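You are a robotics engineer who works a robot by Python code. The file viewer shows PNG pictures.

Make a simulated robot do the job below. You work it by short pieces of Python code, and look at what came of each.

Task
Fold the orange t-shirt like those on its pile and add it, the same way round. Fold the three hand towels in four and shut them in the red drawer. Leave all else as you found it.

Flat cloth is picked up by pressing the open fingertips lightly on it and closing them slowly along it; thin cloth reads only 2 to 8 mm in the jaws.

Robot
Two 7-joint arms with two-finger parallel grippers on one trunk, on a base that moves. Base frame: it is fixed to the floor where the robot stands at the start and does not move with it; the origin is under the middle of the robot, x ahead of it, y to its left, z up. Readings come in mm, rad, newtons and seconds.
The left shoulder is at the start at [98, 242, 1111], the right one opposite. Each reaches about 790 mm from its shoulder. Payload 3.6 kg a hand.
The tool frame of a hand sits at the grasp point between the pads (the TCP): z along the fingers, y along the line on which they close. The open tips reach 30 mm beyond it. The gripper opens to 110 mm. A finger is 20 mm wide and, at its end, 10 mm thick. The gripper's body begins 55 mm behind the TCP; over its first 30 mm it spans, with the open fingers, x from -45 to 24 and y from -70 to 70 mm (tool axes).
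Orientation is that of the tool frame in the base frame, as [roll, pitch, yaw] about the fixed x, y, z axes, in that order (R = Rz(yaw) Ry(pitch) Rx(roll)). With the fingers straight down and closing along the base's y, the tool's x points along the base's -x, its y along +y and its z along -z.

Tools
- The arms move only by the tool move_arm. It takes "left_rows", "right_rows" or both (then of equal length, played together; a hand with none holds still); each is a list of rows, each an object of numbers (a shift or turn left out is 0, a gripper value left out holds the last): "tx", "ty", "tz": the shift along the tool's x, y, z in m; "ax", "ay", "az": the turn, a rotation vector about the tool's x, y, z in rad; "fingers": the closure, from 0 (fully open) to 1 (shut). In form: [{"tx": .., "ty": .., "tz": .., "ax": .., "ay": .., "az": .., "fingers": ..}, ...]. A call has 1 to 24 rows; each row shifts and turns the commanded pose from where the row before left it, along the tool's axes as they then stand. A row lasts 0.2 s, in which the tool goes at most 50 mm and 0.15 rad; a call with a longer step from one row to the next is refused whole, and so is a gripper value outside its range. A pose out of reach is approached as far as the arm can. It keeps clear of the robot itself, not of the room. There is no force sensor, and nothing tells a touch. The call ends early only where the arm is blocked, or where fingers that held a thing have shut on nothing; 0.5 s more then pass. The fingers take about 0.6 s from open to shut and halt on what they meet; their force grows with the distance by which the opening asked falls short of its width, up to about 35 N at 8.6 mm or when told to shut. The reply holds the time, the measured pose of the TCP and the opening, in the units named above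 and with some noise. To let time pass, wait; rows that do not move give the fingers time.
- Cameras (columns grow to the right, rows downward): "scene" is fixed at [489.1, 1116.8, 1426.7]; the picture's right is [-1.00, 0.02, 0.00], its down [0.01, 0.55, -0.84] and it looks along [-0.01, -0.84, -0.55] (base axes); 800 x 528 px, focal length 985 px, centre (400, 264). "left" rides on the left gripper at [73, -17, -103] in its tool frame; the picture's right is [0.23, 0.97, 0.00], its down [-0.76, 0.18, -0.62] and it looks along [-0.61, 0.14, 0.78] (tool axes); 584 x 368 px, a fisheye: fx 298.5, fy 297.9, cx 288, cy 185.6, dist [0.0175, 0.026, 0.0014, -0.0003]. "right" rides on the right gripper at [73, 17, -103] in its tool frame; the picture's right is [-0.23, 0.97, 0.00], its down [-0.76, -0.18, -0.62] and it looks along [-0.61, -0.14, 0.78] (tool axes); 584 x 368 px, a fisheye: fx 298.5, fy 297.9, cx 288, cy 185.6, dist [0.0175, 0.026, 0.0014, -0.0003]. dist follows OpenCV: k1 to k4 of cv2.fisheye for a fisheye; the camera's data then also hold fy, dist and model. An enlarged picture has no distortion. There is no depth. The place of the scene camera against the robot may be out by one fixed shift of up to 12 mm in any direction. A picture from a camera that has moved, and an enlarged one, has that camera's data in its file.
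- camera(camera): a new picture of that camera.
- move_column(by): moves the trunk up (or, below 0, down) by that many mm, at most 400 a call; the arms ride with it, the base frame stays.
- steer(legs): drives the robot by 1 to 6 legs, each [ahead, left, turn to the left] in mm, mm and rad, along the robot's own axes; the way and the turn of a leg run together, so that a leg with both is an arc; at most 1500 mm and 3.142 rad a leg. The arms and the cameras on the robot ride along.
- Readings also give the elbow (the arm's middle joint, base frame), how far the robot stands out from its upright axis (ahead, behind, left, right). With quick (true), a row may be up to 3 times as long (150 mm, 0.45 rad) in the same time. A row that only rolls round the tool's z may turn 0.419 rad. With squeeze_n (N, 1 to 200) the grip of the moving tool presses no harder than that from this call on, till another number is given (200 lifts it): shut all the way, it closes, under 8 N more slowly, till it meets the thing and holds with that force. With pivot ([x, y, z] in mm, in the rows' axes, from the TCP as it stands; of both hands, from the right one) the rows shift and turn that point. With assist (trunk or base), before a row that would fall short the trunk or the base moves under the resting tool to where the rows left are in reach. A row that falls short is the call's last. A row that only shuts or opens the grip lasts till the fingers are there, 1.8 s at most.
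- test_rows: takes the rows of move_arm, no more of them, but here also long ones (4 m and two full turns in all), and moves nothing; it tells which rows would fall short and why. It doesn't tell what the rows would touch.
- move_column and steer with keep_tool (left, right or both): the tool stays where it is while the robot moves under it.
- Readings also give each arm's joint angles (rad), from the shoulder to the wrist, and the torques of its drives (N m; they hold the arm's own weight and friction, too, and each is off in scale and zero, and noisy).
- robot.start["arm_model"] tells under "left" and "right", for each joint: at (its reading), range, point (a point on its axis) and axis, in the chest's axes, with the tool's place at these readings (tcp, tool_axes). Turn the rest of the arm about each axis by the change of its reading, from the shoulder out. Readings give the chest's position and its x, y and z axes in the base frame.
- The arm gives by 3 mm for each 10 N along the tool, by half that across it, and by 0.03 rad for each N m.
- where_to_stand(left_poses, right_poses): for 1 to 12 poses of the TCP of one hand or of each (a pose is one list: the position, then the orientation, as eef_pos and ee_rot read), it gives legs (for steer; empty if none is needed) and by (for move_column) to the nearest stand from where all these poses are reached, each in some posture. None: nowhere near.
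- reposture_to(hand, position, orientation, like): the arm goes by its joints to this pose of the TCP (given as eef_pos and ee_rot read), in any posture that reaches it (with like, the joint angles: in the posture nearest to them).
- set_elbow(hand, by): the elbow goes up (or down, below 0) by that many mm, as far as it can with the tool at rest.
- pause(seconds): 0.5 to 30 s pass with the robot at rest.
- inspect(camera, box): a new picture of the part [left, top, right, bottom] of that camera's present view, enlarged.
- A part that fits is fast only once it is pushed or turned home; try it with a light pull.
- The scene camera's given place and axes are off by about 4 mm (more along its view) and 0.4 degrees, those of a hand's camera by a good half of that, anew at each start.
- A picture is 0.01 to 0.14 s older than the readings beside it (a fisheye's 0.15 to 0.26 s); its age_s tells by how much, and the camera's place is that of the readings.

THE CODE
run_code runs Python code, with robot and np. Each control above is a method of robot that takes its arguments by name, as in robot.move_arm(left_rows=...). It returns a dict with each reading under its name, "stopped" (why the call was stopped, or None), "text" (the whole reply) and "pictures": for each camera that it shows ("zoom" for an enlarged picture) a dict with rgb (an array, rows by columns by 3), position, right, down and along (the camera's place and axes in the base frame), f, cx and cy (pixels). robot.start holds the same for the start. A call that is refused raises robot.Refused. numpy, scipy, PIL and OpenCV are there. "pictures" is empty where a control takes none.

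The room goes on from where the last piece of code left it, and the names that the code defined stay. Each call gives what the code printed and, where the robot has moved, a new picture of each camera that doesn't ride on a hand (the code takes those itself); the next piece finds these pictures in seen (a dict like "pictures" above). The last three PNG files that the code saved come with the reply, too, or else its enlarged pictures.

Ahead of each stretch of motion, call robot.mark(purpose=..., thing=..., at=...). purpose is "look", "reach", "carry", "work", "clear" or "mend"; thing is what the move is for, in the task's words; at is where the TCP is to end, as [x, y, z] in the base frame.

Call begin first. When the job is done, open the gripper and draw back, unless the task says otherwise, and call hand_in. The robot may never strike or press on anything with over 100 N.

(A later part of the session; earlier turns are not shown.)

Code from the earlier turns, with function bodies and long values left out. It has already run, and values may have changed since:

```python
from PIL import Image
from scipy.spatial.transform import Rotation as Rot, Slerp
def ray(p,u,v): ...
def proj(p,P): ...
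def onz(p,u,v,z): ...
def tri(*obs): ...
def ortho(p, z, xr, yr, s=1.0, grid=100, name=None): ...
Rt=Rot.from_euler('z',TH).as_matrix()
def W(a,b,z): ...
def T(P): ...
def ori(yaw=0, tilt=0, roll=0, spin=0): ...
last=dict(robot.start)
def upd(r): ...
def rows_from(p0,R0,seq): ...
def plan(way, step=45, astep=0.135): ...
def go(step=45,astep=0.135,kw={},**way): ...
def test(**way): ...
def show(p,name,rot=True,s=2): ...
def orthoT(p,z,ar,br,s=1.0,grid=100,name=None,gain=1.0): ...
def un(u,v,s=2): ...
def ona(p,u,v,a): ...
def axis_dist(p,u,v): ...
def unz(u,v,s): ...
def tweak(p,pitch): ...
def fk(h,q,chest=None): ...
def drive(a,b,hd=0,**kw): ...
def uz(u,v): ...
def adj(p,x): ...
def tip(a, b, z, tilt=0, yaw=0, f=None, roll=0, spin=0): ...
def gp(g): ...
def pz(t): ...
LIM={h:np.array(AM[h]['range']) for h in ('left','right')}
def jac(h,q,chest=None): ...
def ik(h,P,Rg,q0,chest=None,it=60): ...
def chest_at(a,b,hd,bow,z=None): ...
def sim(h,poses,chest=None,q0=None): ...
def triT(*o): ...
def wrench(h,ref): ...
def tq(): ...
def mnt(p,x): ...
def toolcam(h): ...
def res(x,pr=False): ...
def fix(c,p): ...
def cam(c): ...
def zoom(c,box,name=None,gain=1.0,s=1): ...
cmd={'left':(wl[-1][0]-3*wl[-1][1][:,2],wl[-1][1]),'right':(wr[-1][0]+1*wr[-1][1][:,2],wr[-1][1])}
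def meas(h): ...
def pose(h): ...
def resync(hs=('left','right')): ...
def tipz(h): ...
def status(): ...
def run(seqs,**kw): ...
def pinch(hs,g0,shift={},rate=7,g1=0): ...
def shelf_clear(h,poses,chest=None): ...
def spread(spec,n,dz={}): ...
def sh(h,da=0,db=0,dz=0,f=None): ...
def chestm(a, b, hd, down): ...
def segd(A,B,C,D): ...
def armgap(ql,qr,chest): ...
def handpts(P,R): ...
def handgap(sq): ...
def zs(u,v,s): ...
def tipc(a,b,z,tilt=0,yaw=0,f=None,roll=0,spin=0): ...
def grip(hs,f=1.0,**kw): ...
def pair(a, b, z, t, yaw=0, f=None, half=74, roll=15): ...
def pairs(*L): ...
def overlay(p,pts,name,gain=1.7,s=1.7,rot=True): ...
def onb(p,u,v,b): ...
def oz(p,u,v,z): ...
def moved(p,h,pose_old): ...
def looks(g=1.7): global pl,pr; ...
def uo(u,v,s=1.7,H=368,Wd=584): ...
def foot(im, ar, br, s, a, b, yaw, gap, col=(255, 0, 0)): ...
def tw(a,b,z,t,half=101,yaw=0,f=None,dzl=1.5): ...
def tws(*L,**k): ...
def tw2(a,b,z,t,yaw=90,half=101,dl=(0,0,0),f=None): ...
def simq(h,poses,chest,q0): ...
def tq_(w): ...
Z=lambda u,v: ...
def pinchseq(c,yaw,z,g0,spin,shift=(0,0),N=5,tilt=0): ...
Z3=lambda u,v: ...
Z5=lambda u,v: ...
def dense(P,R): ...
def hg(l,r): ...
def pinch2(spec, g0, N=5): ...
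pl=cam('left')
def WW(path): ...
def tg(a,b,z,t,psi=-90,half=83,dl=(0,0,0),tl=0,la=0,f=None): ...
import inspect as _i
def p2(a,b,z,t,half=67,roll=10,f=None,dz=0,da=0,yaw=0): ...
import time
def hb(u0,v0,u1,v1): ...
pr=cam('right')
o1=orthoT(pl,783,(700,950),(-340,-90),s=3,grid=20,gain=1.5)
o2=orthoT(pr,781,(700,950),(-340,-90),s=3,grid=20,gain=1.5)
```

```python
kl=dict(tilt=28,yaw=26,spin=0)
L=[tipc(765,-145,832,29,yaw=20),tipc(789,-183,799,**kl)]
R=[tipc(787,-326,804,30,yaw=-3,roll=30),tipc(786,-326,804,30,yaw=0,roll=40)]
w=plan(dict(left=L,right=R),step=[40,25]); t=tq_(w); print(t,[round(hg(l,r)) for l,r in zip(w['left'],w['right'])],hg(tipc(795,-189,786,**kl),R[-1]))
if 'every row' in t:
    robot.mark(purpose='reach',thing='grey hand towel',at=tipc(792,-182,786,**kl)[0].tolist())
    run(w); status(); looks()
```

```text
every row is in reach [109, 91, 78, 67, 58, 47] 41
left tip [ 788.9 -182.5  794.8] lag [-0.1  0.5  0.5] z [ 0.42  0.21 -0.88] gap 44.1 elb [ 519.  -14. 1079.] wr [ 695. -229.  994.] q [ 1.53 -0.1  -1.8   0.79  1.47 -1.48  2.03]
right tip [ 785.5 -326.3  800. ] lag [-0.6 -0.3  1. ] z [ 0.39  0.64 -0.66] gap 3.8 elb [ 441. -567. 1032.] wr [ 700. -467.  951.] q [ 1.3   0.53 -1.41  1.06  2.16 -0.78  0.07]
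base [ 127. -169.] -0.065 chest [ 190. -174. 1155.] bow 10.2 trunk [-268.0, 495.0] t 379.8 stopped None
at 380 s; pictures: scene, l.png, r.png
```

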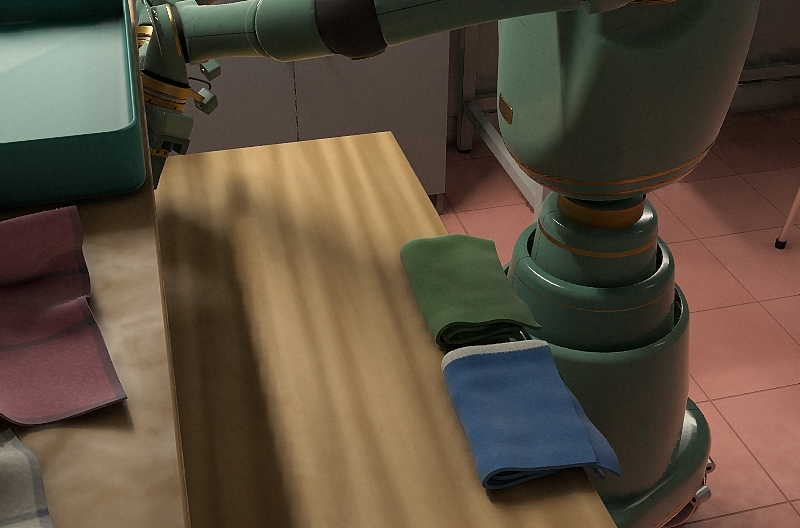

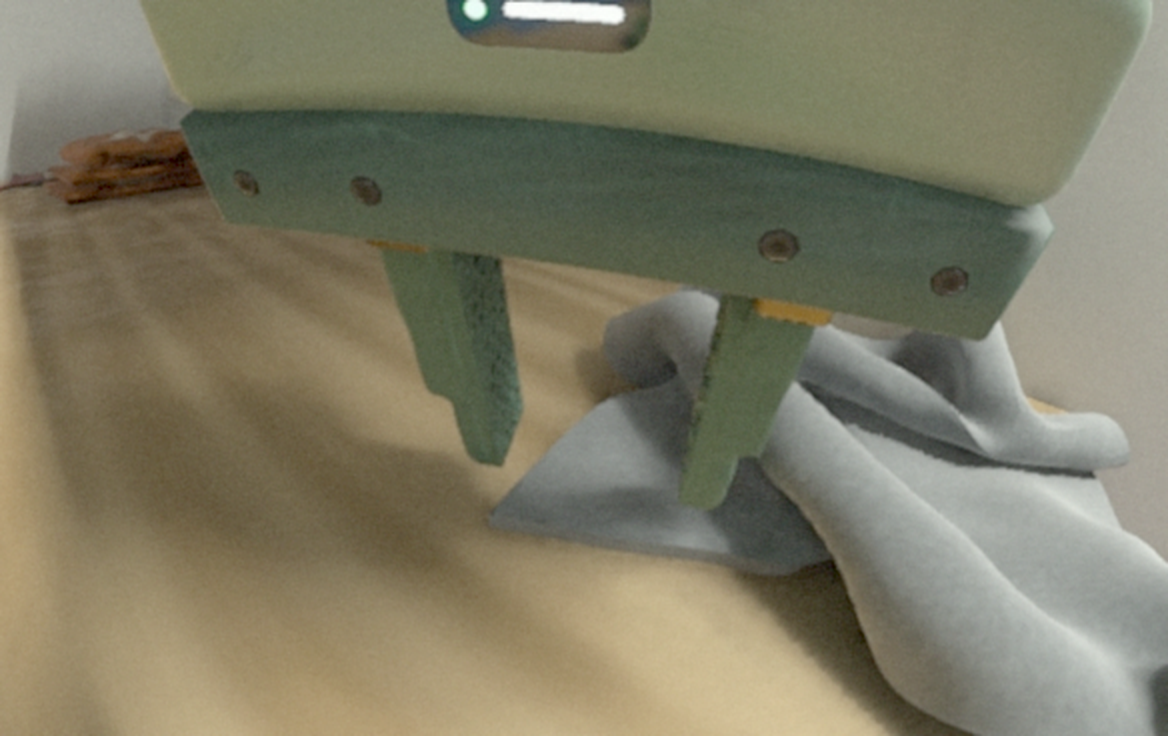

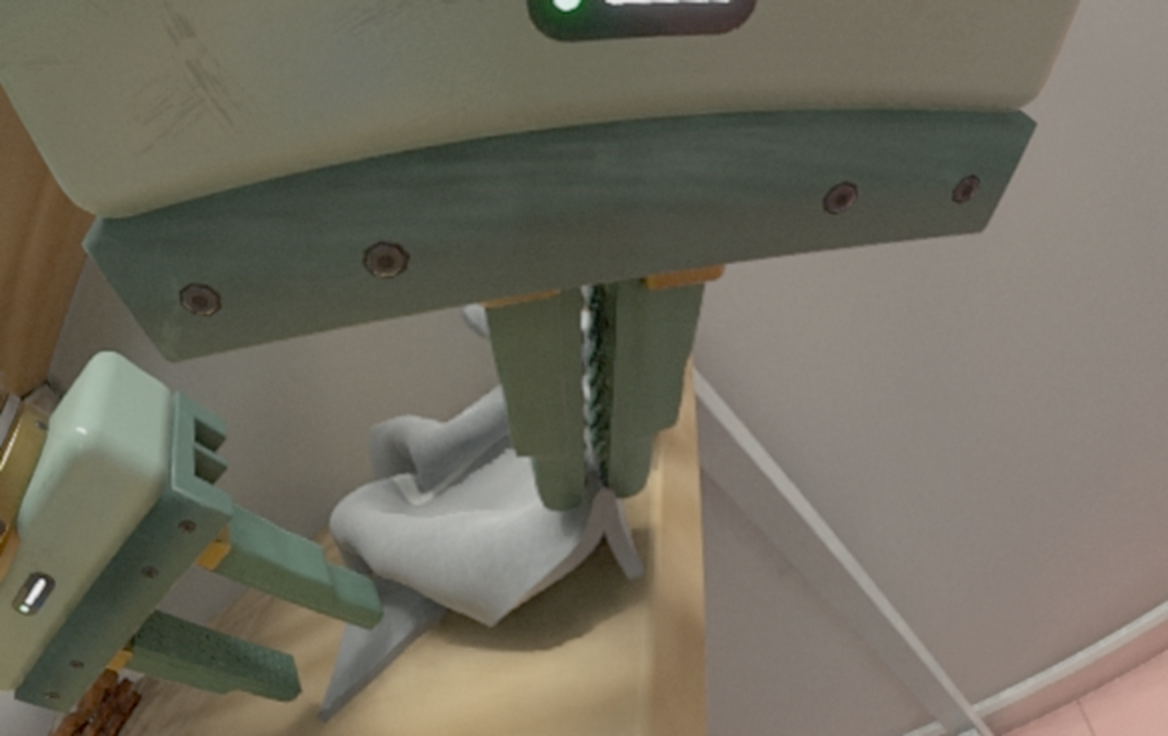

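```python
def ozf(p,u,v,z): return T(onz(p,*un(u,v),z)).round(1)
for z in (782,784): print(z,'corner',ozf(pl,490,515,z),'edge',ozf(pl,600,535,z),ozf(pl,720,557,z),'side',ozf(pl,540,462,z),ozf(pl,600,403,z))
print('heels',ozf(pl,503,465,794.8),ozf(pl,680,503,794.8))
P,Rm=meas('left')
for y in (22,-22): print(T(P+Rm@np.array([10,y,30])).round(1))
```

```text
782 corner [ 765.9 -166.7  782. ] edge [ 780.3 -192.3  782. ] [ 794.2 -220.5  782. ] side [ 794.6 -158.9  782. ] [ 839.1 -148.2  782. ]
784 corner [ 764.2 -168.5  784. ] edge [ 778.3 -193.5  784. ] [ 791.9 -221.2  784. ] side [ 792.3 -160.8  784. ] [ 835.9 -150.3  784. ]
heels [ 771.7 -165.5  794.8] [ 790.9 -207.6  794.8]
[ 771.4 -166.6  794.9]
[ 790.6 -206.1  794.8]
at 380 s; pictures: none, as the robot has not moved
```

```python
kl=dict(tilt=28,yaw=27,spin=0)
go(left=[tipc(794.5,-187,792,f=gp(44),**kl),tipc(795,-187,784.5,**kl)],step=8)
status(); pl=cam('left'); show(pl,'l0.png')
lag=T(meas('left')[0]-cmd['left'][0])[2]
if lag>1.2:
    pinch2({'left':(795,-187,784.5,kl,(3.5,-7))},44,N=6); status(); looks()
```

```text
left tip [ 794.6 -186.3  783.6] lag [-0.5  0.8  3.8] z [ 0.42  0.21 -0.88] gap 43.9 elb [ 511.  -32. 1070.] wr [ 701. -233.  983.] q [ 1.5  -0.17 -1.79  0.65  1.45 -1.43  1.96]
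right tip [ 784.6 -326.2  800.1] lag [-1.5 -0.2  1.1] z [ 0.39  0.64 -0.66] gap 3.8 elb [ 441. -567. 1032.] wr [ 699. -467.  951.] q [ 1.3   0.53 -1.41  1.06  2.16 -0.78  0.07]
base [ 127. -169.] -0.065 chest [ 190. -174. 1155.] bow 10.2 trunk [-268.0, 495.0] t 380.8 stopped None
left tip [ 798.7 -193.2  783.9] lag [-0.   0.7  4. ] z [ 0.43  0.22 -0.88] gap 7.4 elb [ 503.  -51. 1067.] wr [ 705. -240.  983.] q [ 1.48 -0.23 -1.78  0.53  1.45 -1.41  1.91]
right tip [ 784.5 -326.   800.2] lag [-1.6  0.1  1.2] z [ 0.39  0.64 -0.66] gap 3.8 elb [ 441. -567. 1032.] wr [ 699. -467.  951.] q [ 1.3   0.53 -1.41  1.06  2.16 -0.78  0.07]
base [ 127. -169.] -0.065 chest [ 189. -174. 1155.] bow 10.2 trunk [-268.0, 495.0] t 382.6 stopped None
at 383 s; pictures: scene, l0.png, l.png, r.png
```

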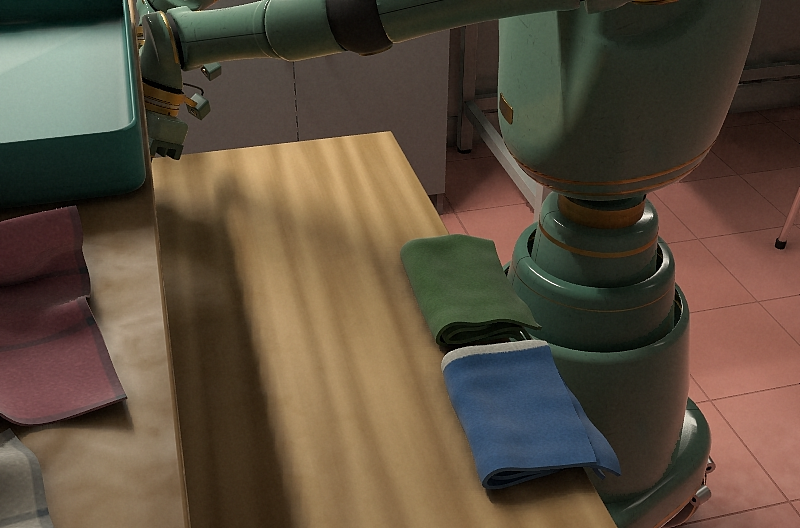

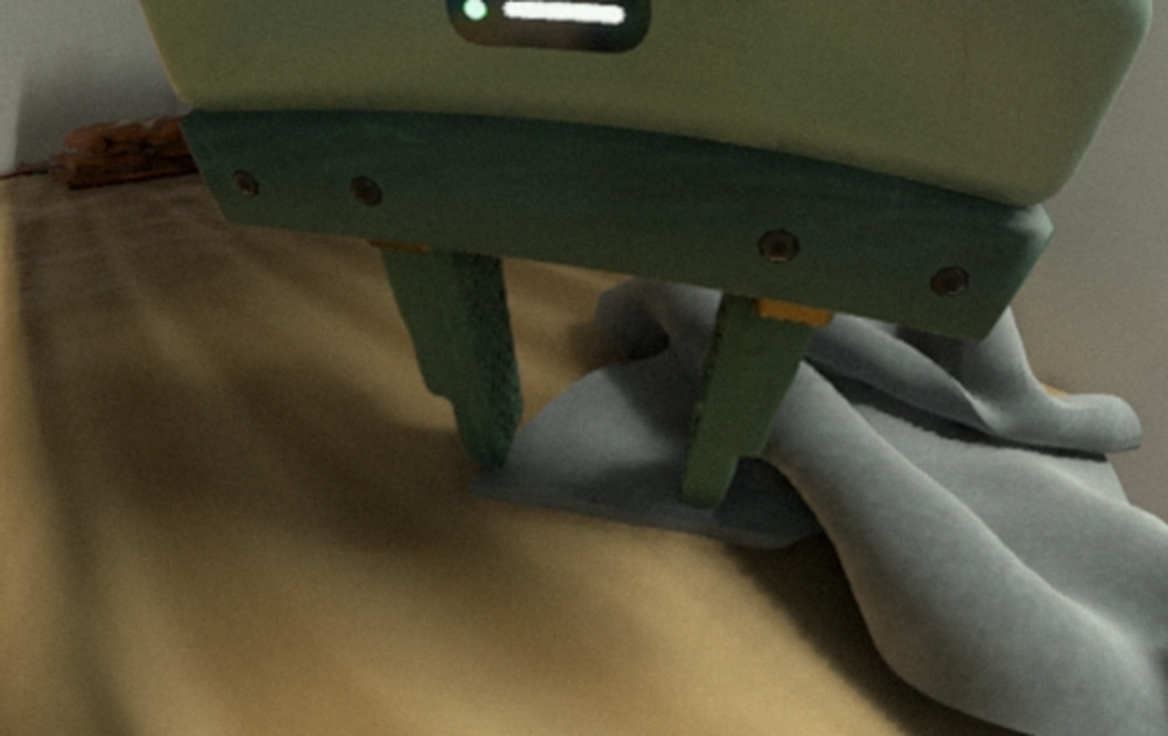

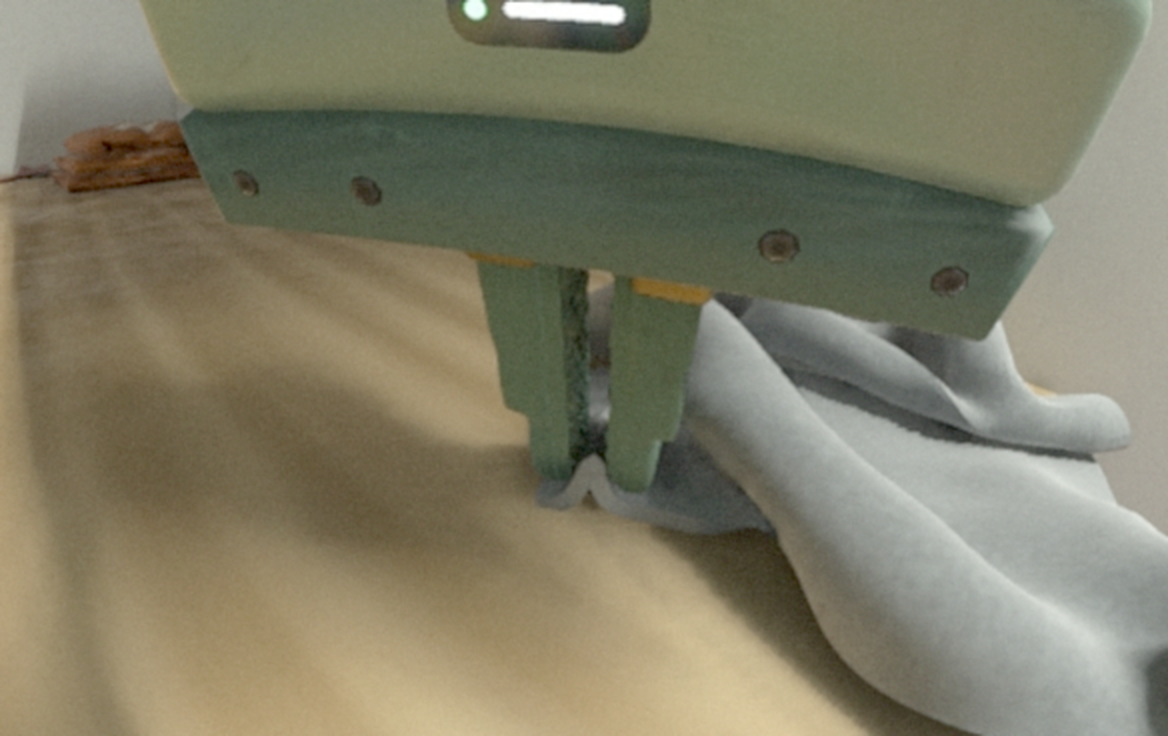

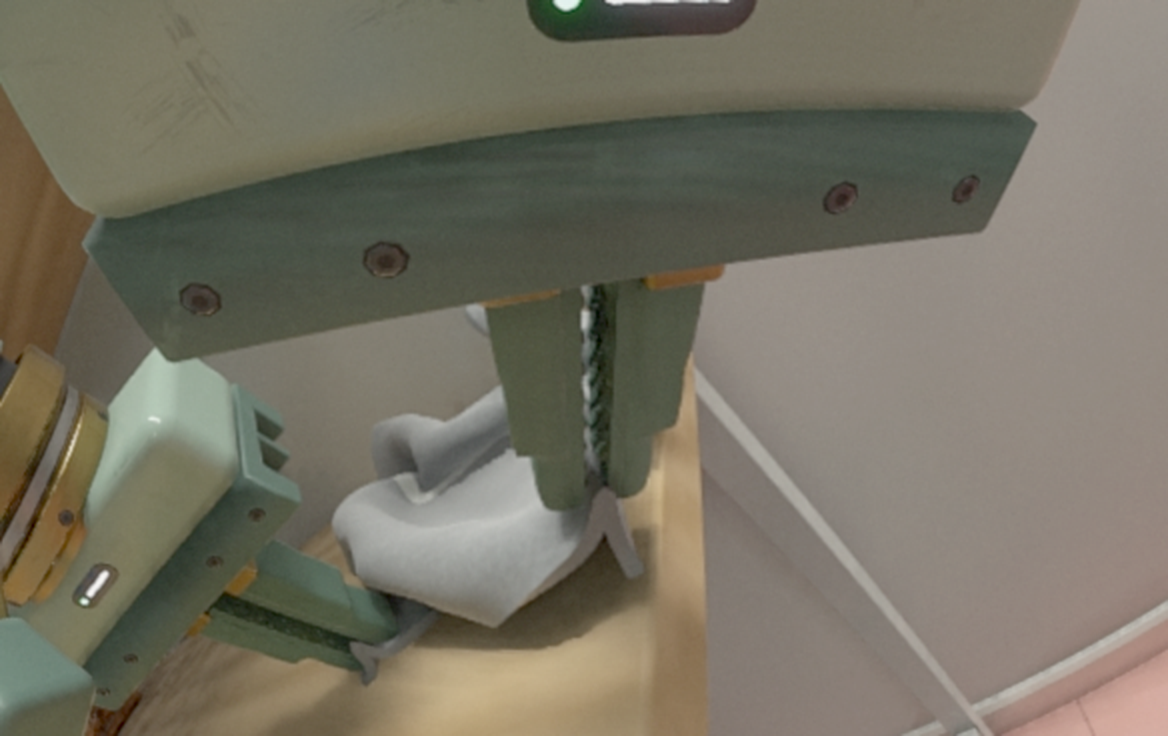

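```python
def th(a,b,z,t,yaw=0,half=82,rl=-8,rr=10,dl=(0,0,2),f=None,tr=None):
    c,s=np.cos(np.radians(yaw)),np.sin(np.radians(yaw))
    return tipc(a-half*s+dl[0],b+half*c+dl[1],z+dl[2],t,yaw=yaw,roll=rl,f=f),tipc(a+half*s,b-half*c,z,t if tr is None else tr,yaw=yaw,roll=rr,f=f)
L=[tipc(797,-193,794,f=1,**kl),tipc(775,-170,803,28,yaw=14,roll=-4),th(715,-220,830,26)[0]]
R=[tipc(786,-324,804,30,yaw=0,roll=38,f=1),tipc(772,-318,806,29,yaw=0,roll=27),th(715,-220,830,26)[1]]
w=plan(dict(left=L,right=R),step=[10,18,25]); t=tq_(w); print(t,[round(hg(l,r)) for l,r in zip(w['left'],w['right'])])
if 'every row' in t:
    robot.mark(purpose='work',thing='grey hand towel',at=L[-1][0].tolist())
    run(w); status(); looks()
```

```text
every row is in reach [32, 36, 45, 52, 54, 55, 55, 56]
left tip [ 713.9 -138.1  829. ] lag [-1.2 -0.   1.3] z [ 0.44 -0.14 -0.89] gap 4.0 elb [ 523.  155. 1111.] wr [ 617. -107. 1029.] q [ 1.63  0.44 -1.81  1.67  1.32 -1.26  1.83]
right tip [ 714.  -300.9  827. ] lag [-1.   0.9  1.3] z [ 0.43  0.18 -0.88] gap 3.8 elb [ 468. -565. 1130.] wr [ 619. -341. 1026.] q [ 1.7   0.52 -1.92  1.65  1.36 -1.01  1.52]
base [ 127. -169.] -0.065 chest [ 190. -174. 1156.] bow 10.2 trunk [-268.0, 495.0] t 384.7 stopped None
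at 385 s; pictures: scene, l.png, r.png
```

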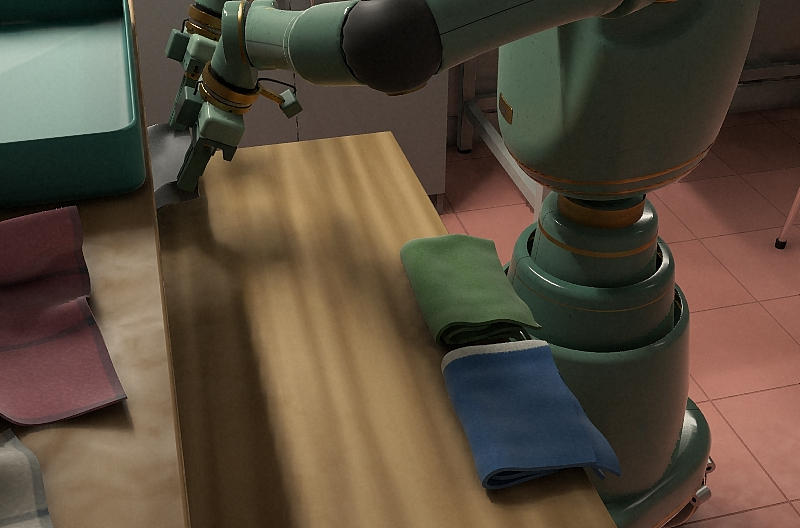

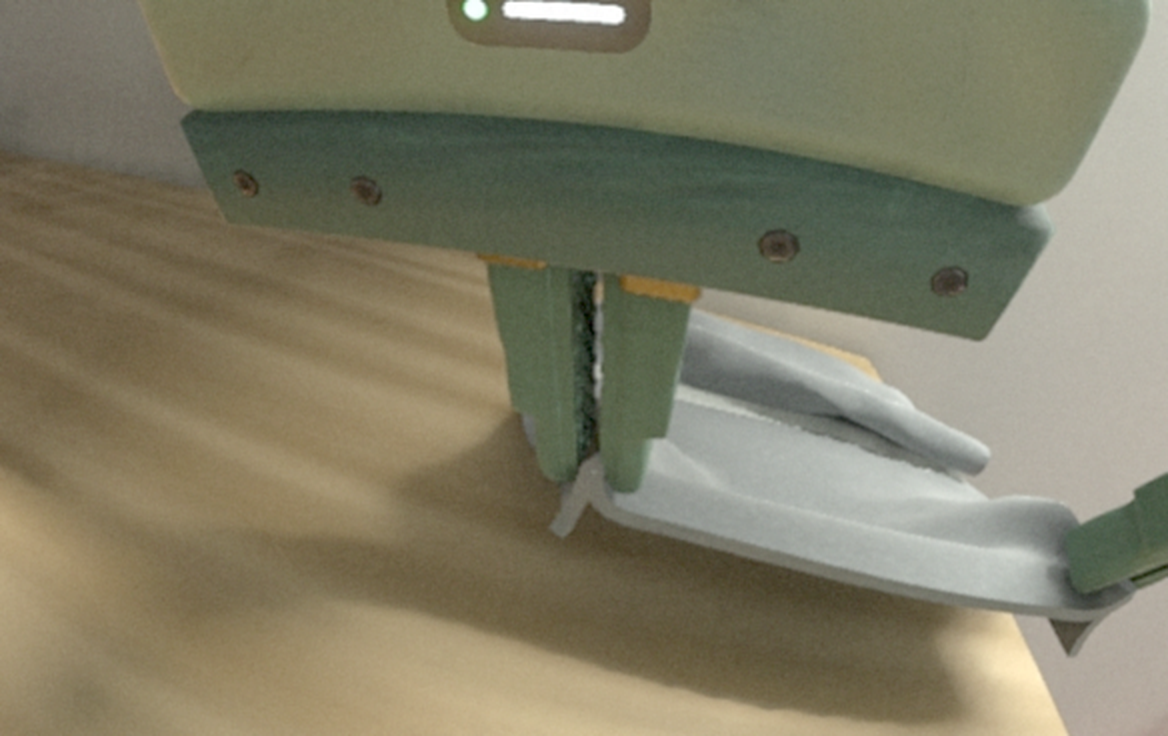

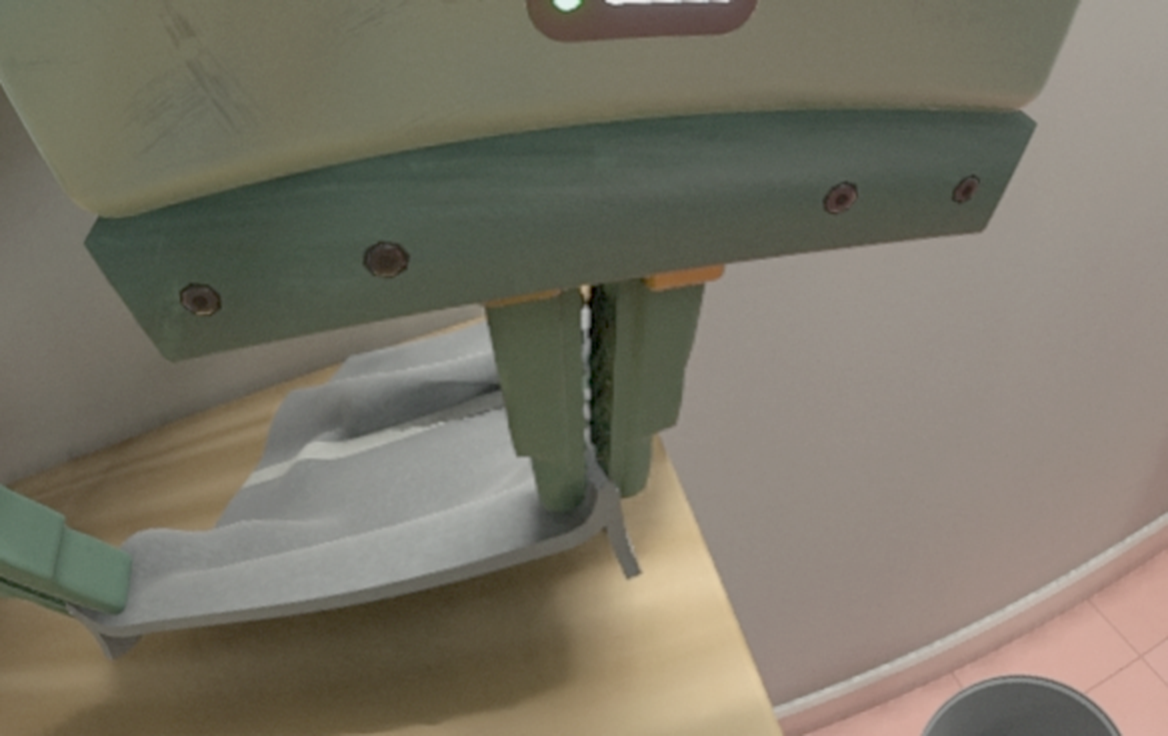

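```python
am=robot.start['arm_model']; print(type(am['left']), list(am['left'].keys()) if isinstance(am['left'],dict) else '')
for h in ('left','right'): print(h,am[h]['range'] if 'range' in am[h] else am[h])
print({k_:v for k_,v in last.items() if 'allow' in k_})
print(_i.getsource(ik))
ch=chestm(14,-170,-14,270)
path=[th(600,-200,930,15,yaw=-30,half=81,rl=0,rr=12),th(530,-90,1080,0,yaw=-70,half=81,rl=15,rr=28,tr=-12),th(495,-13,1125,-6,yaw=-90,half=81,rl=20,rr=32,tr=-22),
      th(495,-100,1066,-4,yaw=-90,half=81,rl=16,rr=26,tr=-20),th(495,-245,903,0,yaw=-90,half=81,rl=4,rr=14,tr=-5),th(495,-85,800,15,yaw=-90,half=81,rl=0,rr=10,tr=5)]
print([hg(*p) for p in path])
for h in ('left','right'): sim(h,WW(path)[h],ch)
```

```text
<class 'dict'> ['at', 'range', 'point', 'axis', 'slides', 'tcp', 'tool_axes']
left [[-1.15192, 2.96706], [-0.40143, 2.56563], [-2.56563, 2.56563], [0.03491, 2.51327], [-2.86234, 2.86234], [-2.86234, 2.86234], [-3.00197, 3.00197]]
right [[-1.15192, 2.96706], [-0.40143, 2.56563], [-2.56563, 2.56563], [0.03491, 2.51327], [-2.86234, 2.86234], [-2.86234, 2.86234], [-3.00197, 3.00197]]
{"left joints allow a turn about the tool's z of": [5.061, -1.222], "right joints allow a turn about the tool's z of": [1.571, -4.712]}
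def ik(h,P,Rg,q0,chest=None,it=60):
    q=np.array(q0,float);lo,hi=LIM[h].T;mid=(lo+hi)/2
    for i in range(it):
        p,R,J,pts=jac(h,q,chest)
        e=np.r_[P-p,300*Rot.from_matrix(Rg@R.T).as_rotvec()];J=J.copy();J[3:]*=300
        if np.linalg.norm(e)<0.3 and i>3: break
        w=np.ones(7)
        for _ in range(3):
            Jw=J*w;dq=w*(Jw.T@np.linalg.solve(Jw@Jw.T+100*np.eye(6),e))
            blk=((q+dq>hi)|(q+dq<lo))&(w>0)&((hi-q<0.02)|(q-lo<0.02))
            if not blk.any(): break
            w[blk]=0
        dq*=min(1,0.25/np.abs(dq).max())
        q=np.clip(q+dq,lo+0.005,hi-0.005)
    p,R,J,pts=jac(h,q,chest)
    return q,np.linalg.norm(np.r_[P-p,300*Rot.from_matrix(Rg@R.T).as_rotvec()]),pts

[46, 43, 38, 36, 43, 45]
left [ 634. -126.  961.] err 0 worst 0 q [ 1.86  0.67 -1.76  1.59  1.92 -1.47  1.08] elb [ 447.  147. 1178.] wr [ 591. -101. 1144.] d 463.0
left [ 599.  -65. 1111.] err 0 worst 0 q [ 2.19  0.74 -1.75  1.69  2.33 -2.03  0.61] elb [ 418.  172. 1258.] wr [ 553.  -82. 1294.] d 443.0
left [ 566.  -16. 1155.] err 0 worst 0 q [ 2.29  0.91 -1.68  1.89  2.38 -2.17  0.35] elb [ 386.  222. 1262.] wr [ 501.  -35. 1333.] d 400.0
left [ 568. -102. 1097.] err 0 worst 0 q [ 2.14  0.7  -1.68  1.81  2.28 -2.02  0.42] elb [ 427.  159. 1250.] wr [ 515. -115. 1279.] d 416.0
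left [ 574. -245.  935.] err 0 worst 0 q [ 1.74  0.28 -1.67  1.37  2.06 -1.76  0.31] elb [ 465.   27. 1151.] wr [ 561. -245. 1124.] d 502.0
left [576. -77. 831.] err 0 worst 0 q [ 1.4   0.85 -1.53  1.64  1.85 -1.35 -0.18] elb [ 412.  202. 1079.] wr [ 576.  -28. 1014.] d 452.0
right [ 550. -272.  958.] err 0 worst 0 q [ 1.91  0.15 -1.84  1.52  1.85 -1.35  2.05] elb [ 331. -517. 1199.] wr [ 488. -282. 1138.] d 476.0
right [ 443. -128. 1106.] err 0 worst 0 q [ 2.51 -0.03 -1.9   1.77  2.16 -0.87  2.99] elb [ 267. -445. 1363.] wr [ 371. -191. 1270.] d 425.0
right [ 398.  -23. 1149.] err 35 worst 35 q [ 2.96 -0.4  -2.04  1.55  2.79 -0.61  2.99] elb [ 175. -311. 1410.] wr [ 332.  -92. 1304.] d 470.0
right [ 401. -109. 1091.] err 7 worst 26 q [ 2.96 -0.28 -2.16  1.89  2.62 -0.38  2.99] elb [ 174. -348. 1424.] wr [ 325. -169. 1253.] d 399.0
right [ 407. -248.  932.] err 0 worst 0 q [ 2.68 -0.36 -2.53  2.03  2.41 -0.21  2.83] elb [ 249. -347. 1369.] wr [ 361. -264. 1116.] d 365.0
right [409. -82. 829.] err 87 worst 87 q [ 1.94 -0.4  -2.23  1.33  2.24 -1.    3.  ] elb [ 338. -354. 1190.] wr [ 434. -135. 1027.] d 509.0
at 385 s; pictures: none, as the robot has not moved
```

```python
def tq(a,b,z,t,yaw=-90,half=81,rl=0,rr=10,dl=(0,0,2),f=None,tr=None,tw=0):
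    c,s=np.cos(np.radians(yaw)),np.sin(np.radians(yaw))
    return tipc(a-half*s+dl[0],b+half*c+dl[1],z+dl[2],t,yaw=yaw,roll=rl,f=f),tipc(a+half*s,b-half*c,z,t if tr is None else tr,yaw=yaw+tw,roll=rr,f=f)
def simm(h,poses,chest,q0):
    q=np.array(q0,float);p,R,_,_=fk(h,q,chest);worst=0;dm=[];marg=9;jm=-1;lo,hi=LIM[h].T
    for P,Rg,*_ in poses:
        n=int(max(np.linalg.norm(P-p)/70,Rot.from_matrix(R.T@Rg).magnitude()/0.3))+1;w=Rot.from_matrix(R.T@Rg).as_rotvec()
        for j in range(1,n+1):
            q,e,pts=ik(h,p+(P-p)*j/n,R@Rot.from_rotvec(w*j/n).as_matrix(),q,chest);worst=max(worst,e);dm.append(np.linalg.norm(pts[5]-pts[1]))
            m=np.minimum(q-lo,hi-q)
            if m.min()<marg: marg=m.min(); jm=int(m.argmin())+1
        p,R=P,Rg
    return round(worst),round(min(dm)),round(max(dm)),round(marg,2),jm
def gpath(tw):
    return [tq(495,-13,1125,-6,rl=15,rr=27,tr=-10,tw=tw),tq(495,-100,1066,-4,rl=12,rr=22,tr=-8,tw=tw),tq(495,-245,903,0,rl=4,rr=14,tr=-2,tw=tw*.7),tq(495,-85,800,15,rl=0,rr=10,tr=10,tw=tw*.4)]
t0=time.time()
for ba,bb,hd in ((30,-100,-30),(60,-30,-35),(60,30,-40),(100,60,-45),(100,130,-50),(60,-100,-35)):
    ch=chestm(ba,bb,hd,270)
    for tw_ in (0,25):
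        P=WW(gpath(tw_)); print(ba,bb,hd,tw_,[simm(h,P[h],ch,last[h+'_joint angles']) for h in ('left','right')])
print(time.time()-t0)
```

```text
30 -100 -30 0 [(0, 358, 462, np.float64(0.21), 5), (94, 391, 505, np.float64(0.0), 1)]
30 -100 -30 25 [(0, 358, 462, np.float64(0.21), 5), (37, 396, 485, np.float64(0.01), 2)]
60 -30 -35 0 [(0, 348, 471, np.float64(0.15), 5), (72, 369, 480, np.float64(0.0), 7)]
60 -30 -35 25 [(0, 348, 471, np.float64(0.15), 5), (47, 375, 475, np.float64(0.01), 2)]
60 30 -40 0 [(0, 359, 497, np.float64(0.15), 5), (44, 374, 473, np.float64(0.0), 7)]
60 30 -40 25 [(0, 359, 497, np.float64(0.15), 5), (21, 387, 462, np.float64(0.01), 2)]
100 60 -45 0 [(0, 337, 479, np.float64(0.06), 5), (43, 354, 446, np.float64(0.0), 7)]
100 60 -45 25 [(0, 337, 479, np.float64(0.06), 5), (23, 369, 435, np.float64(0.01), 2)]
100 130 -50 0 [(0, 362, 519, np.float64(0.09), 5), (10, 365, 439, np.float64(0.0), 7)]
100 130 -50 25 [(0, 362, 519, np.float64(0.09), 5), (0, 384, 439, np.float64(0.04), 7)]
60 -100 -35 0 [(0, 320, 419, np.float64(0.03), 5), (66, 377, 468, np.float64(0.0), 7)]
60 -100 -35 25 [(0, 320, 419, np.float64(0.03), 5), (41, 386, 470, np.float64(0.01), 2)]
0.889456033706665
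at 385 s; pictures: none, as the robot has not moved
```

```python
def gpath(tw,b0=-13,tr=-15,rr=27):
    return [tq(495,b0,1125,-6,rl=18,rr=rr,tr=tr,tw=tw),tq(495,b0-87,1066,-4,rl=14,rr=rr-5,tr=tr*.8,tw=tw),tq(495,b0-232,903,0,rl=4,rr=12,tr=-2,tw=tw*.8),tq(495,b0-72,800,15,rl=0,rr=8,tr=5,tw=tw*.55)]
res=[]
for ba in (-40,10,60,110):
  for bb in (-120,-60,0,60,120):
    for hd in (-10,-20,-30,-40,-50):
      ch=chestm(ba,bb,hd,270)
      for tw_ in (35,50):
        P=WW(gpath(tw_)); l=simm('left',P['left'],ch,last['left_joint angles'])
        if l[0]>0 or l[2]>585: continue
        r=simm('right',P['right'],ch,last['right_joint angles'])
        if r[0]==0: res.append((round(min(l[3],r[3]),2),ba,bb,hd,tw_,l,r))
res.sort(key=lambda x:-x[0])
for r in res[:30]: print(r)
```

```text
(np.float64(0.26), 60, 120, -40, 35, (0, 402, 573, np.float64(0.26), 5), (0, 406, 440, np.float64(0.28), 7))
(np.float64(0.19), 110, 120, -40, 50, (0, 382, 550, np.float64(0.19), 5), (0, 377, 426, np.float64(0.2), 5))
(np.float64(0.18), 60, 60, -40, 50, (0, 369, 522, np.float64(0.22), 5), (0, 412, 454, np.float64(0.18), 2))
(np.float64(0.18), 60, 120, -40, 50, (0, 402, 573, np.float64(0.26), 5), (0, 418, 451, np.float64(0.18), 5))
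(np.float64(0.16), 60, 60, -40, 35, (0, 369, 522, np.float64(0.22), 5), (0, 401, 445, np.float64(0.16), 7))
(np.float64(0.14), 10, 0, -30, 50, (0, 400, 548, np.float64(0.36), 5), (0, 424, 475, np.float64(0.14), 2))
(np.float64(0.13), 60, 60, -30, 50, (0, 403, 566, np.float64(0.3), 5), (0, 378, 429, np.float64(0.13), 7))
(np.float64(0.13), 60, 120, -50, 35, (0, 368, 529, np.float64(0.17), 5), (0, 416, 484, np.float64(0.13), 2))
(np.float64(0.13), 110, 60, -40, 50, (0, 342, 496, np.float64(0.14), 5), (0, 372, 423, np.float64(0.13), 7))
(np.float64(0.12), 60, 120, -50, 50, (0, 368, 529, np.float64(0.17), 5), (0, 425, 493, np.float64(0.12), 5))
(np.float64(0.11), 10, 0, -30, 35, (0, 400, 548, np.float64(0.36), 5), (0, 415, 473, np.float64(0.11), 7))
(np.float64(0.1), 10, 60, -40, 50, (0, 393, 550, np.float64(0.3), 5), (0, 431, 501, np.float64(0.1), 2))
(np.float64(0.1), 110, 120, -40, 35, (0, 382, 550, np.float64(0.19), 5), (0, 373, 424, np.float64(0.1), 7))
(np.float64(0.09), 10, 60, -40, 35, (0, 393, 550, np.float64(0.3), 5), (0, 424, 492, np.float64(0.09), 2))
(np.float64(0.09), 110, 120, -50, 35, (0, 346, 506, np.float64(0.09), 5), (0, 392, 438, np.float64(0.23), 2))
(np.float64(0.09), 110, 120, -50, 50, (0, 346, 506, np.float64(0.09), 5), (0, 406, 447, np.float64(0.15), 5))
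(np.float64(0.08), -40, 0, -30, 50, (0, 421, 582, np.float64(0.44), 5), (0, 439, 521, np.float64(0.08), 2))
(np.float64(0.07), -40, 0, -30, 35, (0, 421, 582, np.float64(0.44), 5), (0, 433, 518, np.float64(0.07), 2))
(np.float64(0.05), 60, 0, -30, 50, (0, 373, 517, np.float64(0.27), 5), (0, 376, 431, np.float64(0.05), 7))
(np.float64(0.04), 10, -60, -20, 50, (0, 410, 549, np.float64(0.42), 5), (0, 383, 461, np.float64(0.04), 7))
(np.float64(0.04), 110, 0, -40, 50, (0, 305, 444, np.float64(0.06), 5), (0, 369, 423, np.float64(0.04), 7))
(np.float64(0.03), 10, 120, -50, 50, (0, 388, 555, np.float64(0.25), 5), (0, 438, 539, np.float64(0.03), 2))
(np.float64(0.02), 10, 120, -50, 35, (0, 388, 555, np.float64(0.25), 5), (0, 432, 531, np.float64(0.02), 2))
(np.float64(0.01), -40, -120, -20, 50, (0, 417, 548, np.float64(0.49), 5), (0, 438, 533, np.float64(0.01), 2))
(np.float64(0.01), -40, 60, -40, 35, (0, 413, 582, np.float64(0.39), 5), (0, 438, 539, np.float64(0.01), 2))
(np.float64(0.01), -40, 60, -40, 50, (0, 413, 582, np.float64(0.39), 5), (0, 443, 548, np.float64(0.01), 2))
(np.float64(0.01), 10, -120, -20, 50, (0, 392, 509, np.float64(0.41), 5), (0, 393, 494, np.float64(0.01), 2))
(np.float64(0.01), 10, -60, -30, 35, (0, 377, 504, np.float64(0.33), 5), (0, 415, 499, np.float64(0.01), 2))
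(np.float64(0.01), 10, -60, -30, 50, (0, 377, 504, np.float64(0.33), 5), (0, 423, 496, np.float64(0.01), 2))
(np.float64(0.01), 10, 0, -40, 35, (0, 366, 504, np.float64(0.25), 5), (0, 419, 508, np.float64(0.01), 2))
at 385 s; pictures: none, as the robot has not moved
```

```python
def shelf_pts(w):
    m=1e9
    for P,Rg,*_ in w:
        X=dense(P,Rg)@Rt
        m=min(m,np.hypot(np.maximum(750-X[:,0],0),np.maximum(np.maximum(1100-X[:,2],X[:,2]-1250),0)).min())
    return round(m)
path=[tq(635,-175,915,17,yaw=-16,rl=-2,rr=13,tw=8,tr=15),tq(575,-90,1035,4,yaw=-38,rl=10,rr=21,tw=22,tr=-3),tq(557,-18,1128,-6,yaw=-54,rl=18,rr=27,tw=35,tr=-15)]
w=plan(WW(path),step=38); print(len(w['left']),tq_(w)); print([hg(l,r) for l,r in zip(w['left'],w['right'])])
print(shelf_pts(w['left']),shelf_pts(w['right']),shelf_clear('left',w['left']),shelf_clear('right',w['right']))
for h in ('left','right'): sim(h,WW(path)[h])
```

```text
13 every row is in reach
[53, 51, 49, 49, 45, 40, 34, 30, 26, 19, 14, 11, 9]
60 118 (131, 0) (156, 0)
left [649. -94. 946.] err 0 worst 0 q [ 1.86  0.6  -1.79  1.9   1.77 -1.46  1.56] elb [ 508.  199. 1177.] wr [ 598.  -72. 1127.] d 398.0
left [ 620.  -29. 1066.] err 0 worst 0 q [ 2.2   0.66 -1.8   1.91  2.34 -1.89  1.22] elb [ 476.  219. 1260.] wr [ 589.  -47. 1253.] d 394.0
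left [ 617.   22. 1158.] err 0 worst 0 q [ 2.42  0.68 -1.82  1.84  2.62 -2.24  0.97] elb [ 445.  226. 1309.] wr [ 580.  -28. 1338.] d 411.0
right [ 604. -258.  943.] err 0 worst 0 q [ 1.93  0.5  -1.88  1.98  1.71 -1.26  1.94] elb [ 468. -561. 1196.] wr [ 551. -294. 1122.] d 379.0
right [ 524. -165. 1063.] err 0 worst 0 q [ 2.14  0.36 -1.69  1.97  2.24 -1.28  2.16] elb [ 468. -517. 1264.] wr [ 514. -233. 1240.] d 380.0
right [ 494.  -81. 1154.] err 0 worst 0 q [ 2.22  0.18 -1.54  1.76  2.51 -1.27  2.25] elb [ 468. -463. 1296.] wr [ 507. -177. 1317.] d 428.0
at 385 s; pictures: scene
```

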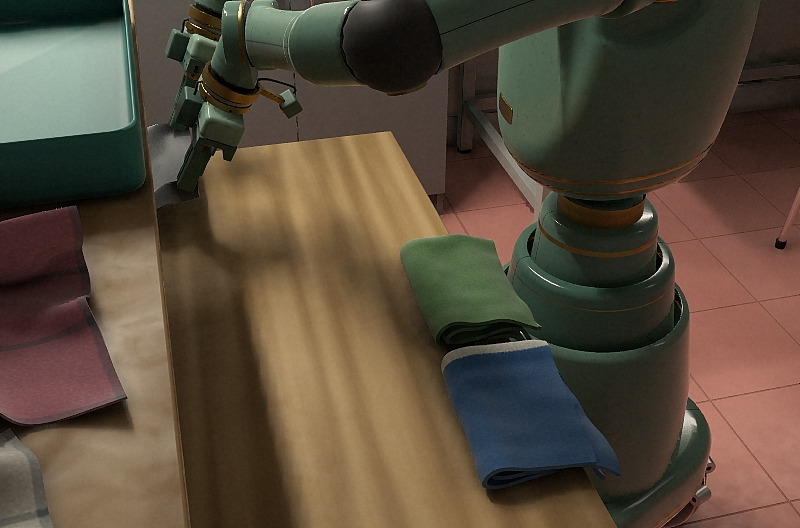

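```python
ch=chestm(60,120,-40,270)
for rl in (8,14):
  for tr,rr in ((-8,32),(0,28),(8,25),(-15,38)):
    path=[tq(495,-13,1128,-6,rl=rl,rr=rr,tr=tr,tw=35),tq(495,-100,1066,-4,rl=rl-2,rr=rr-4,tr=tr,tw=35),tq(495,-245,903,0,rl=5,rr=18,tr=3,tw=28),tq(495,-85,800,15,rl=0,rr=12,tr=12,tw=15)]
    P=WW(path); print(rl,tr,rr,[hg(*p) for p in path],simm('left',P['left'],ch,last['left_joint angles']),simm('right',P['right'],ch,last['right_joint angles']))
```

```text
8 -8 32 [37, 36, 33, 43] (0, 414, 571, np.float64(0.11), 5) (1, 387, 426, np.float64(0.0), 7)
8 0 28 [37, 34, 33, 43] (0, 414, 571, np.float64(0.11), 5) (1, 383, 424, np.float64(0.0), 7)
8 8 25 [42, 40, 33, 43] (0, 414, 571, np.float64(0.11), 5) (0, 376, 421, np.float64(0.0), 7)
8 -15 38 [37, 36, 33, 43] (0, 414, 571, np.float64(0.11), 5) (1, 385, 428, np.float64(0.0), 7)
14 -8 32 [28, 26, 33, 43] (0, 407, 571, np.float64(0.19), 5) (1, 387, 426, np.float64(0.0), 7)
14 0 28 [24, 24, 33, 43] (0, 407, 571, np.float64(0.19), 5) (1, 383, 424, np.float64(0.0), 7)
14 8 25 [28, 29, 33, 43] (0, 407, 571, np.float64(0.19), 5) (0, 376, 421, np.float64(0.0), 7)
14 -15 38 [26, 24, 33, 43] (0, 407, 571, np.float64(0.19), 5) (1, 385, 428, np.float64(0.0), 7)
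at 385 s; pictures: none, as the robot has not moved
```

```python
def gp2(tw=35,rl=11):
    return [tq(495,-13,1128,-6,rl=rl,rr=36,tr=-8,tw=tw),tq(495,-100,1066,-4,rl=rl-2,rr=31,tr=-8,tw=tw),tq(495,-245,903,0,rl=5,rr=20,tr=-2,tw=tw-3),tq(495,-85,800,12,rl=0,rr=12,tr=3,tw=tw-10)]
for base in ((60,120,-40),(60,140,-43),(70,150,-45),(50,110,-40)):
  ch=chestm(*base,270)
  for tw_ in (35,42):
    path=gp2(tw_);P=WW(path); print(base,tw_,[hg(*p) for p in path],simm('left',P['left'],ch,last['left_joint angles']),simm('right',P['right'],ch,last['right_joint angles']))
ch=chestm(60,120,-40,270); sim('right',WW(gp2(40))['right'],ch);
```

```text
(60, 120, -40) 35 [36, 33, 33, 35] (0, 411, 571, np.float64(0.15), 5) (0, 379, 426, np.float64(0.39), 7)
(60, 120, -40) 42 [33, 32, 29, 37] (0, 411, 571, np.float64(0.15), 5) (0, 388, 434, np.float64(0.46), 2)
(60, 140, -43) 35 [36, 33, 33, 35] (0, 411, 575, np.float64(0.15), 5) (0, 388, 448, np.float64(0.43), 2)
(60, 140, -43) 42 [33, 32, 29, 37] (0, 411, 575, np.float64(0.15), 5) (0, 396, 456, np.float64(0.44), 2)
(70, 150, -45) 35 [36, 33, 33, 35] (0, 407, 570, np.float64(0.13), 5) (0, 387, 452, np.float64(0.43), 2)
(70, 150, -45) 42 [33, 32, 29, 37] (0, 407, 570, np.float64(0.13), 5) (0, 396, 461, np.float64(0.44), 2)
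(50, 110, -40) 35 [36, 33, 33, 35] (0, 409, 567, np.float64(0.16), 5) (0, 385, 435, np.float64(0.4), 2)
(50, 110, -40) 42 [33, 32, 29, 37] (0, 409, 567, np.float64(0.16), 5) (0, 394, 439, np.float64(0.41), 2)
right [ 403.  -27. 1152.] err 0 worst 0 q [ 2.19  0.26 -1.52  1.91  2.27 -1.1   2.2 ] elb [ 146. -337. 1289.] wr [ 331. -115. 1304.] d 394.0
right [ 404. -113. 1091.] err 0 worst 0 q [ 2.05  0.42 -1.6   1.9   2.29 -1.2   2.  ] elb [ 120. -376. 1243.] wr [ 344. -193. 1253.] d 397.0
right [ 406. -252.  931.] err 0 worst 0 q [ 1.8   0.54 -1.78  1.74  2.02 -1.23  1.73] elb [  95. -404. 1163.] wr [ 358. -296. 1110.] d 432.0
right [408. -87. 829.] err 0 worst 0 q [ 1.72  0.05 -2.    1.77  1.6  -1.18  2.5 ] elb [ 213. -311. 1134.] wr [ 369.  -98. 1015.] d 425.0
at 385 s; pictures: none, as the robot has not moved
```

```python
path=[tq(635,-175,915,17,yaw=-16,rl=-3,rr=17,tw=8,tr=15),tq(572,-88,1035,4,yaw=-38,rl=5,rr=28,tw=22,tr=2),tq(556,-10,1132,-6,yaw=-53.7,rl=11,rr=36,tw=35,tr=-8)]
w=plan(WW(path),step=38); t=tq_(w); print(len(w['left']),t); G=[hg(l,r) for l,r in zip(w['left'],w['right'])]; print(G)
print(shelf_pts(w['left']),shelf_pts(w['right']),shelf_clear('left',w['left']),shelf_clear('right',w['right']))
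if 'every row' in t and min(G)>25 and shelf_pts(w['left'])>40:
    robot.mark(purpose='work',thing='grey hand towel',at=tq(495,-13,1128,-6,rl=11)[0][0].tolist())
    if run(w):
        status(); looks()
```

```text
13 every row is in reach
[55, 55, 56, 57, 56, 54, 52, 51, 51, 46, 42, 39, 36]
56 118 (131, 0) (156, 0)
left tip [ 618.5   38.4 1132.5] lag [-2.7  0.6 -0.4] z [ 0.09  0.19 -0.98] gap 3.8 elb [ 440.  234. 1304.] wr [ 599.   -4. 1349.] q [ 2.43  0.71 -1.83  1.76  2.74 -2.26  0.92]
right tip [ 490.5  -55.3 1131.2] lag [-0.3  2.7  0.6] z [ 0.09  0.59 -0.8 ] gap 3.8 elb [ 462. -475. 1299.] wr [ 471. -186. 1309.] q [ 2.25  0.22 -1.52  1.91  2.22 -1.09  2.35]
base [ 127. -169.] -0.065 chest [ 191. -174. 1153.] bow 10.4 trunk [-268.0, 495.0] t 387.8 stopped None
at 388 s; pictures: scene, l.png, r.png
```

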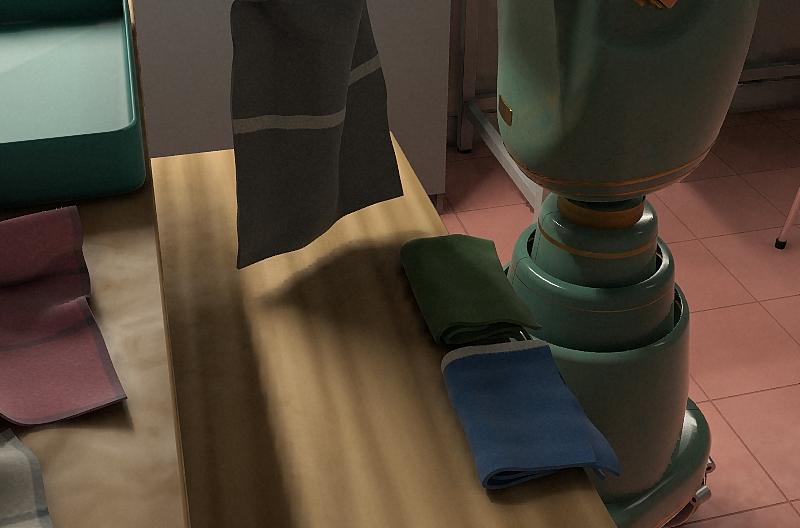

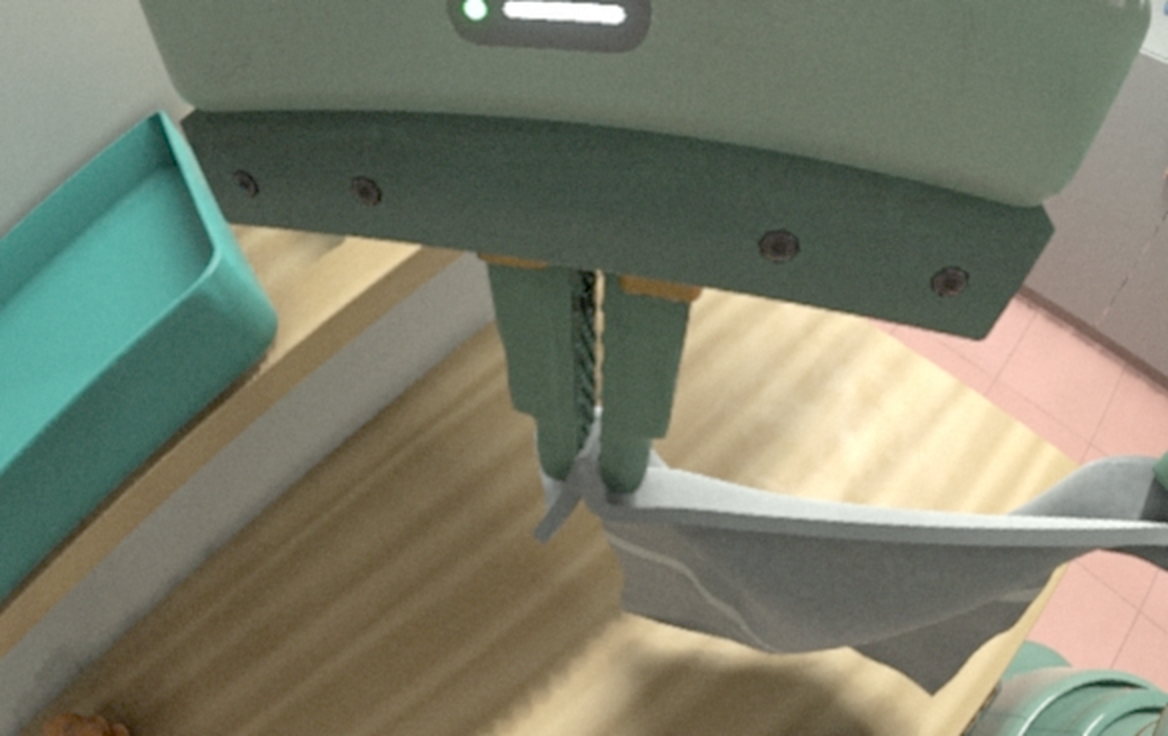

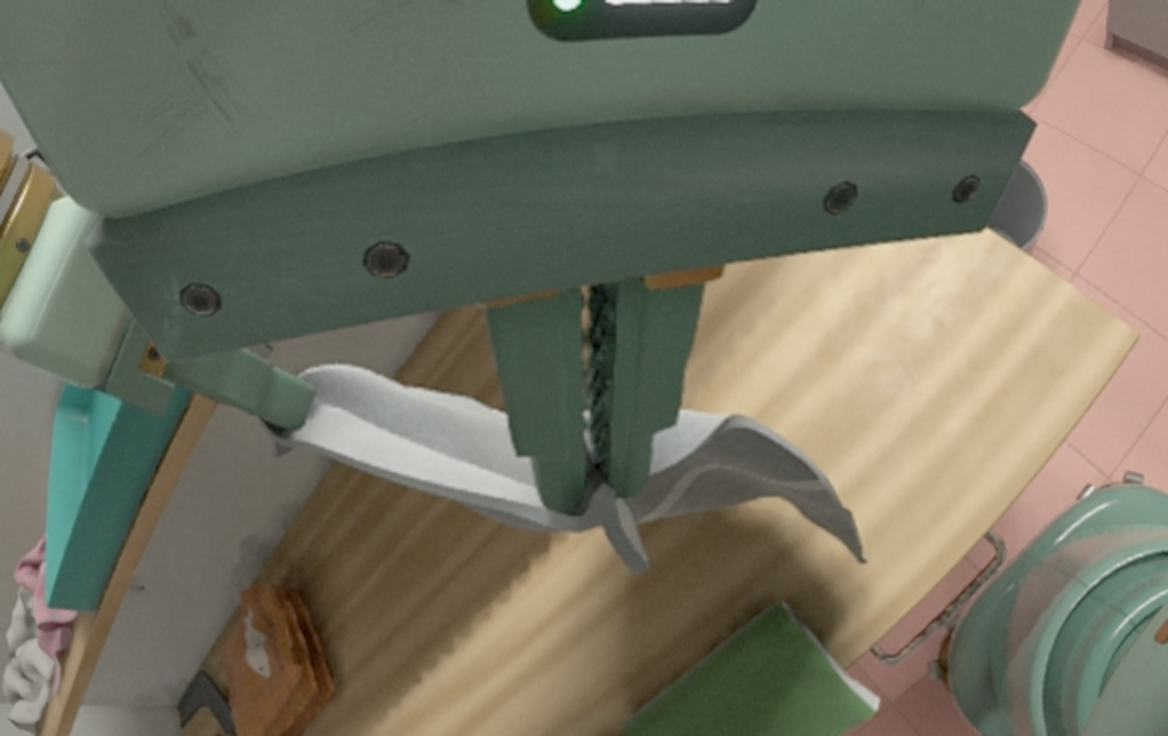

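```python
p=tq(556,-10,1132,-6,yaw=-53.7,half=77.5,rl=11,rr=32,tw=17,tr=-10)
w=plan(WW([p])); t=tq_(w); G=[hg(l,r) for l,r in zip(w['left'],w['right'])]; print(t,G); sim('right',[p[1]])
if 'every row' in t and min(G)>22:
    run(w); status()
    drive(50,110,-40); resync(); status(); looks(); ps=cam('scene')
```

```text
every row is in reach [35, 35, 36]
right [ 488.  -71. 1157.] err 0 worst 0 q [ 2.41  0.17 -1.62  1.92  2.21 -1.05  2.71] elb [ 439. -457. 1341.] wr [ 450. -169. 1316.] d 393.0
left tip [ 617.9   37.  1133.1] lag [-0.5  1.1  0.1] z [ 0.09  0.2  -0.98] gap 3.8 elb [ 441.  233. 1305.] wr [ 597.   -7. 1350.] q [ 2.44  0.71 -1.83  1.76  2.74 -2.26  0.92]
right tip [ 494.4  -54.7 1129.9] lag [ 0.7  1.3 -0.4] z [ 0.2   0.51 -0.84] gap 3.8 elb [ 438. -455. 1342.] wr [ 449. -167. 1316.] q [ 2.42  0.16 -1.62  1.92  2.21 -1.05  2.71]
base [ 127. -169.] -0.065 chest [ 191. -174. 1153.] bow 10.4 trunk [-268.0, 495.0] t 392.7 stopped None
left tip [ 568.8  -21.3 1133.1] lag [0. 0. 0.] z [ 0.19  0.1  -0.98] gap 3.8 elb [ 544.  243. 1305.] wr [ 526.  -44. 1350.] q [ 2.44  0.71 -1.83  1.76  2.74 -2.26  0.92]
right tip [ 414.7  -21.2 1130.2] lag [0. 0. 0.] z [ 0.47  0.29 -0.84] gap 3.8 elb [ 131. -309. 1342.] wr [ 311.  -84. 1316.] q [ 2.42  0.16 -1.62  1.92  2.21 -1.06  2.71]
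base [ 50. 106.] -0.705 chest [ 100.   64. 1153.] bow 10.4 trunk [-266.0, 497.0] t 395.4 stopped None
at 397 s; pictures: scene, l.png, r.png
```

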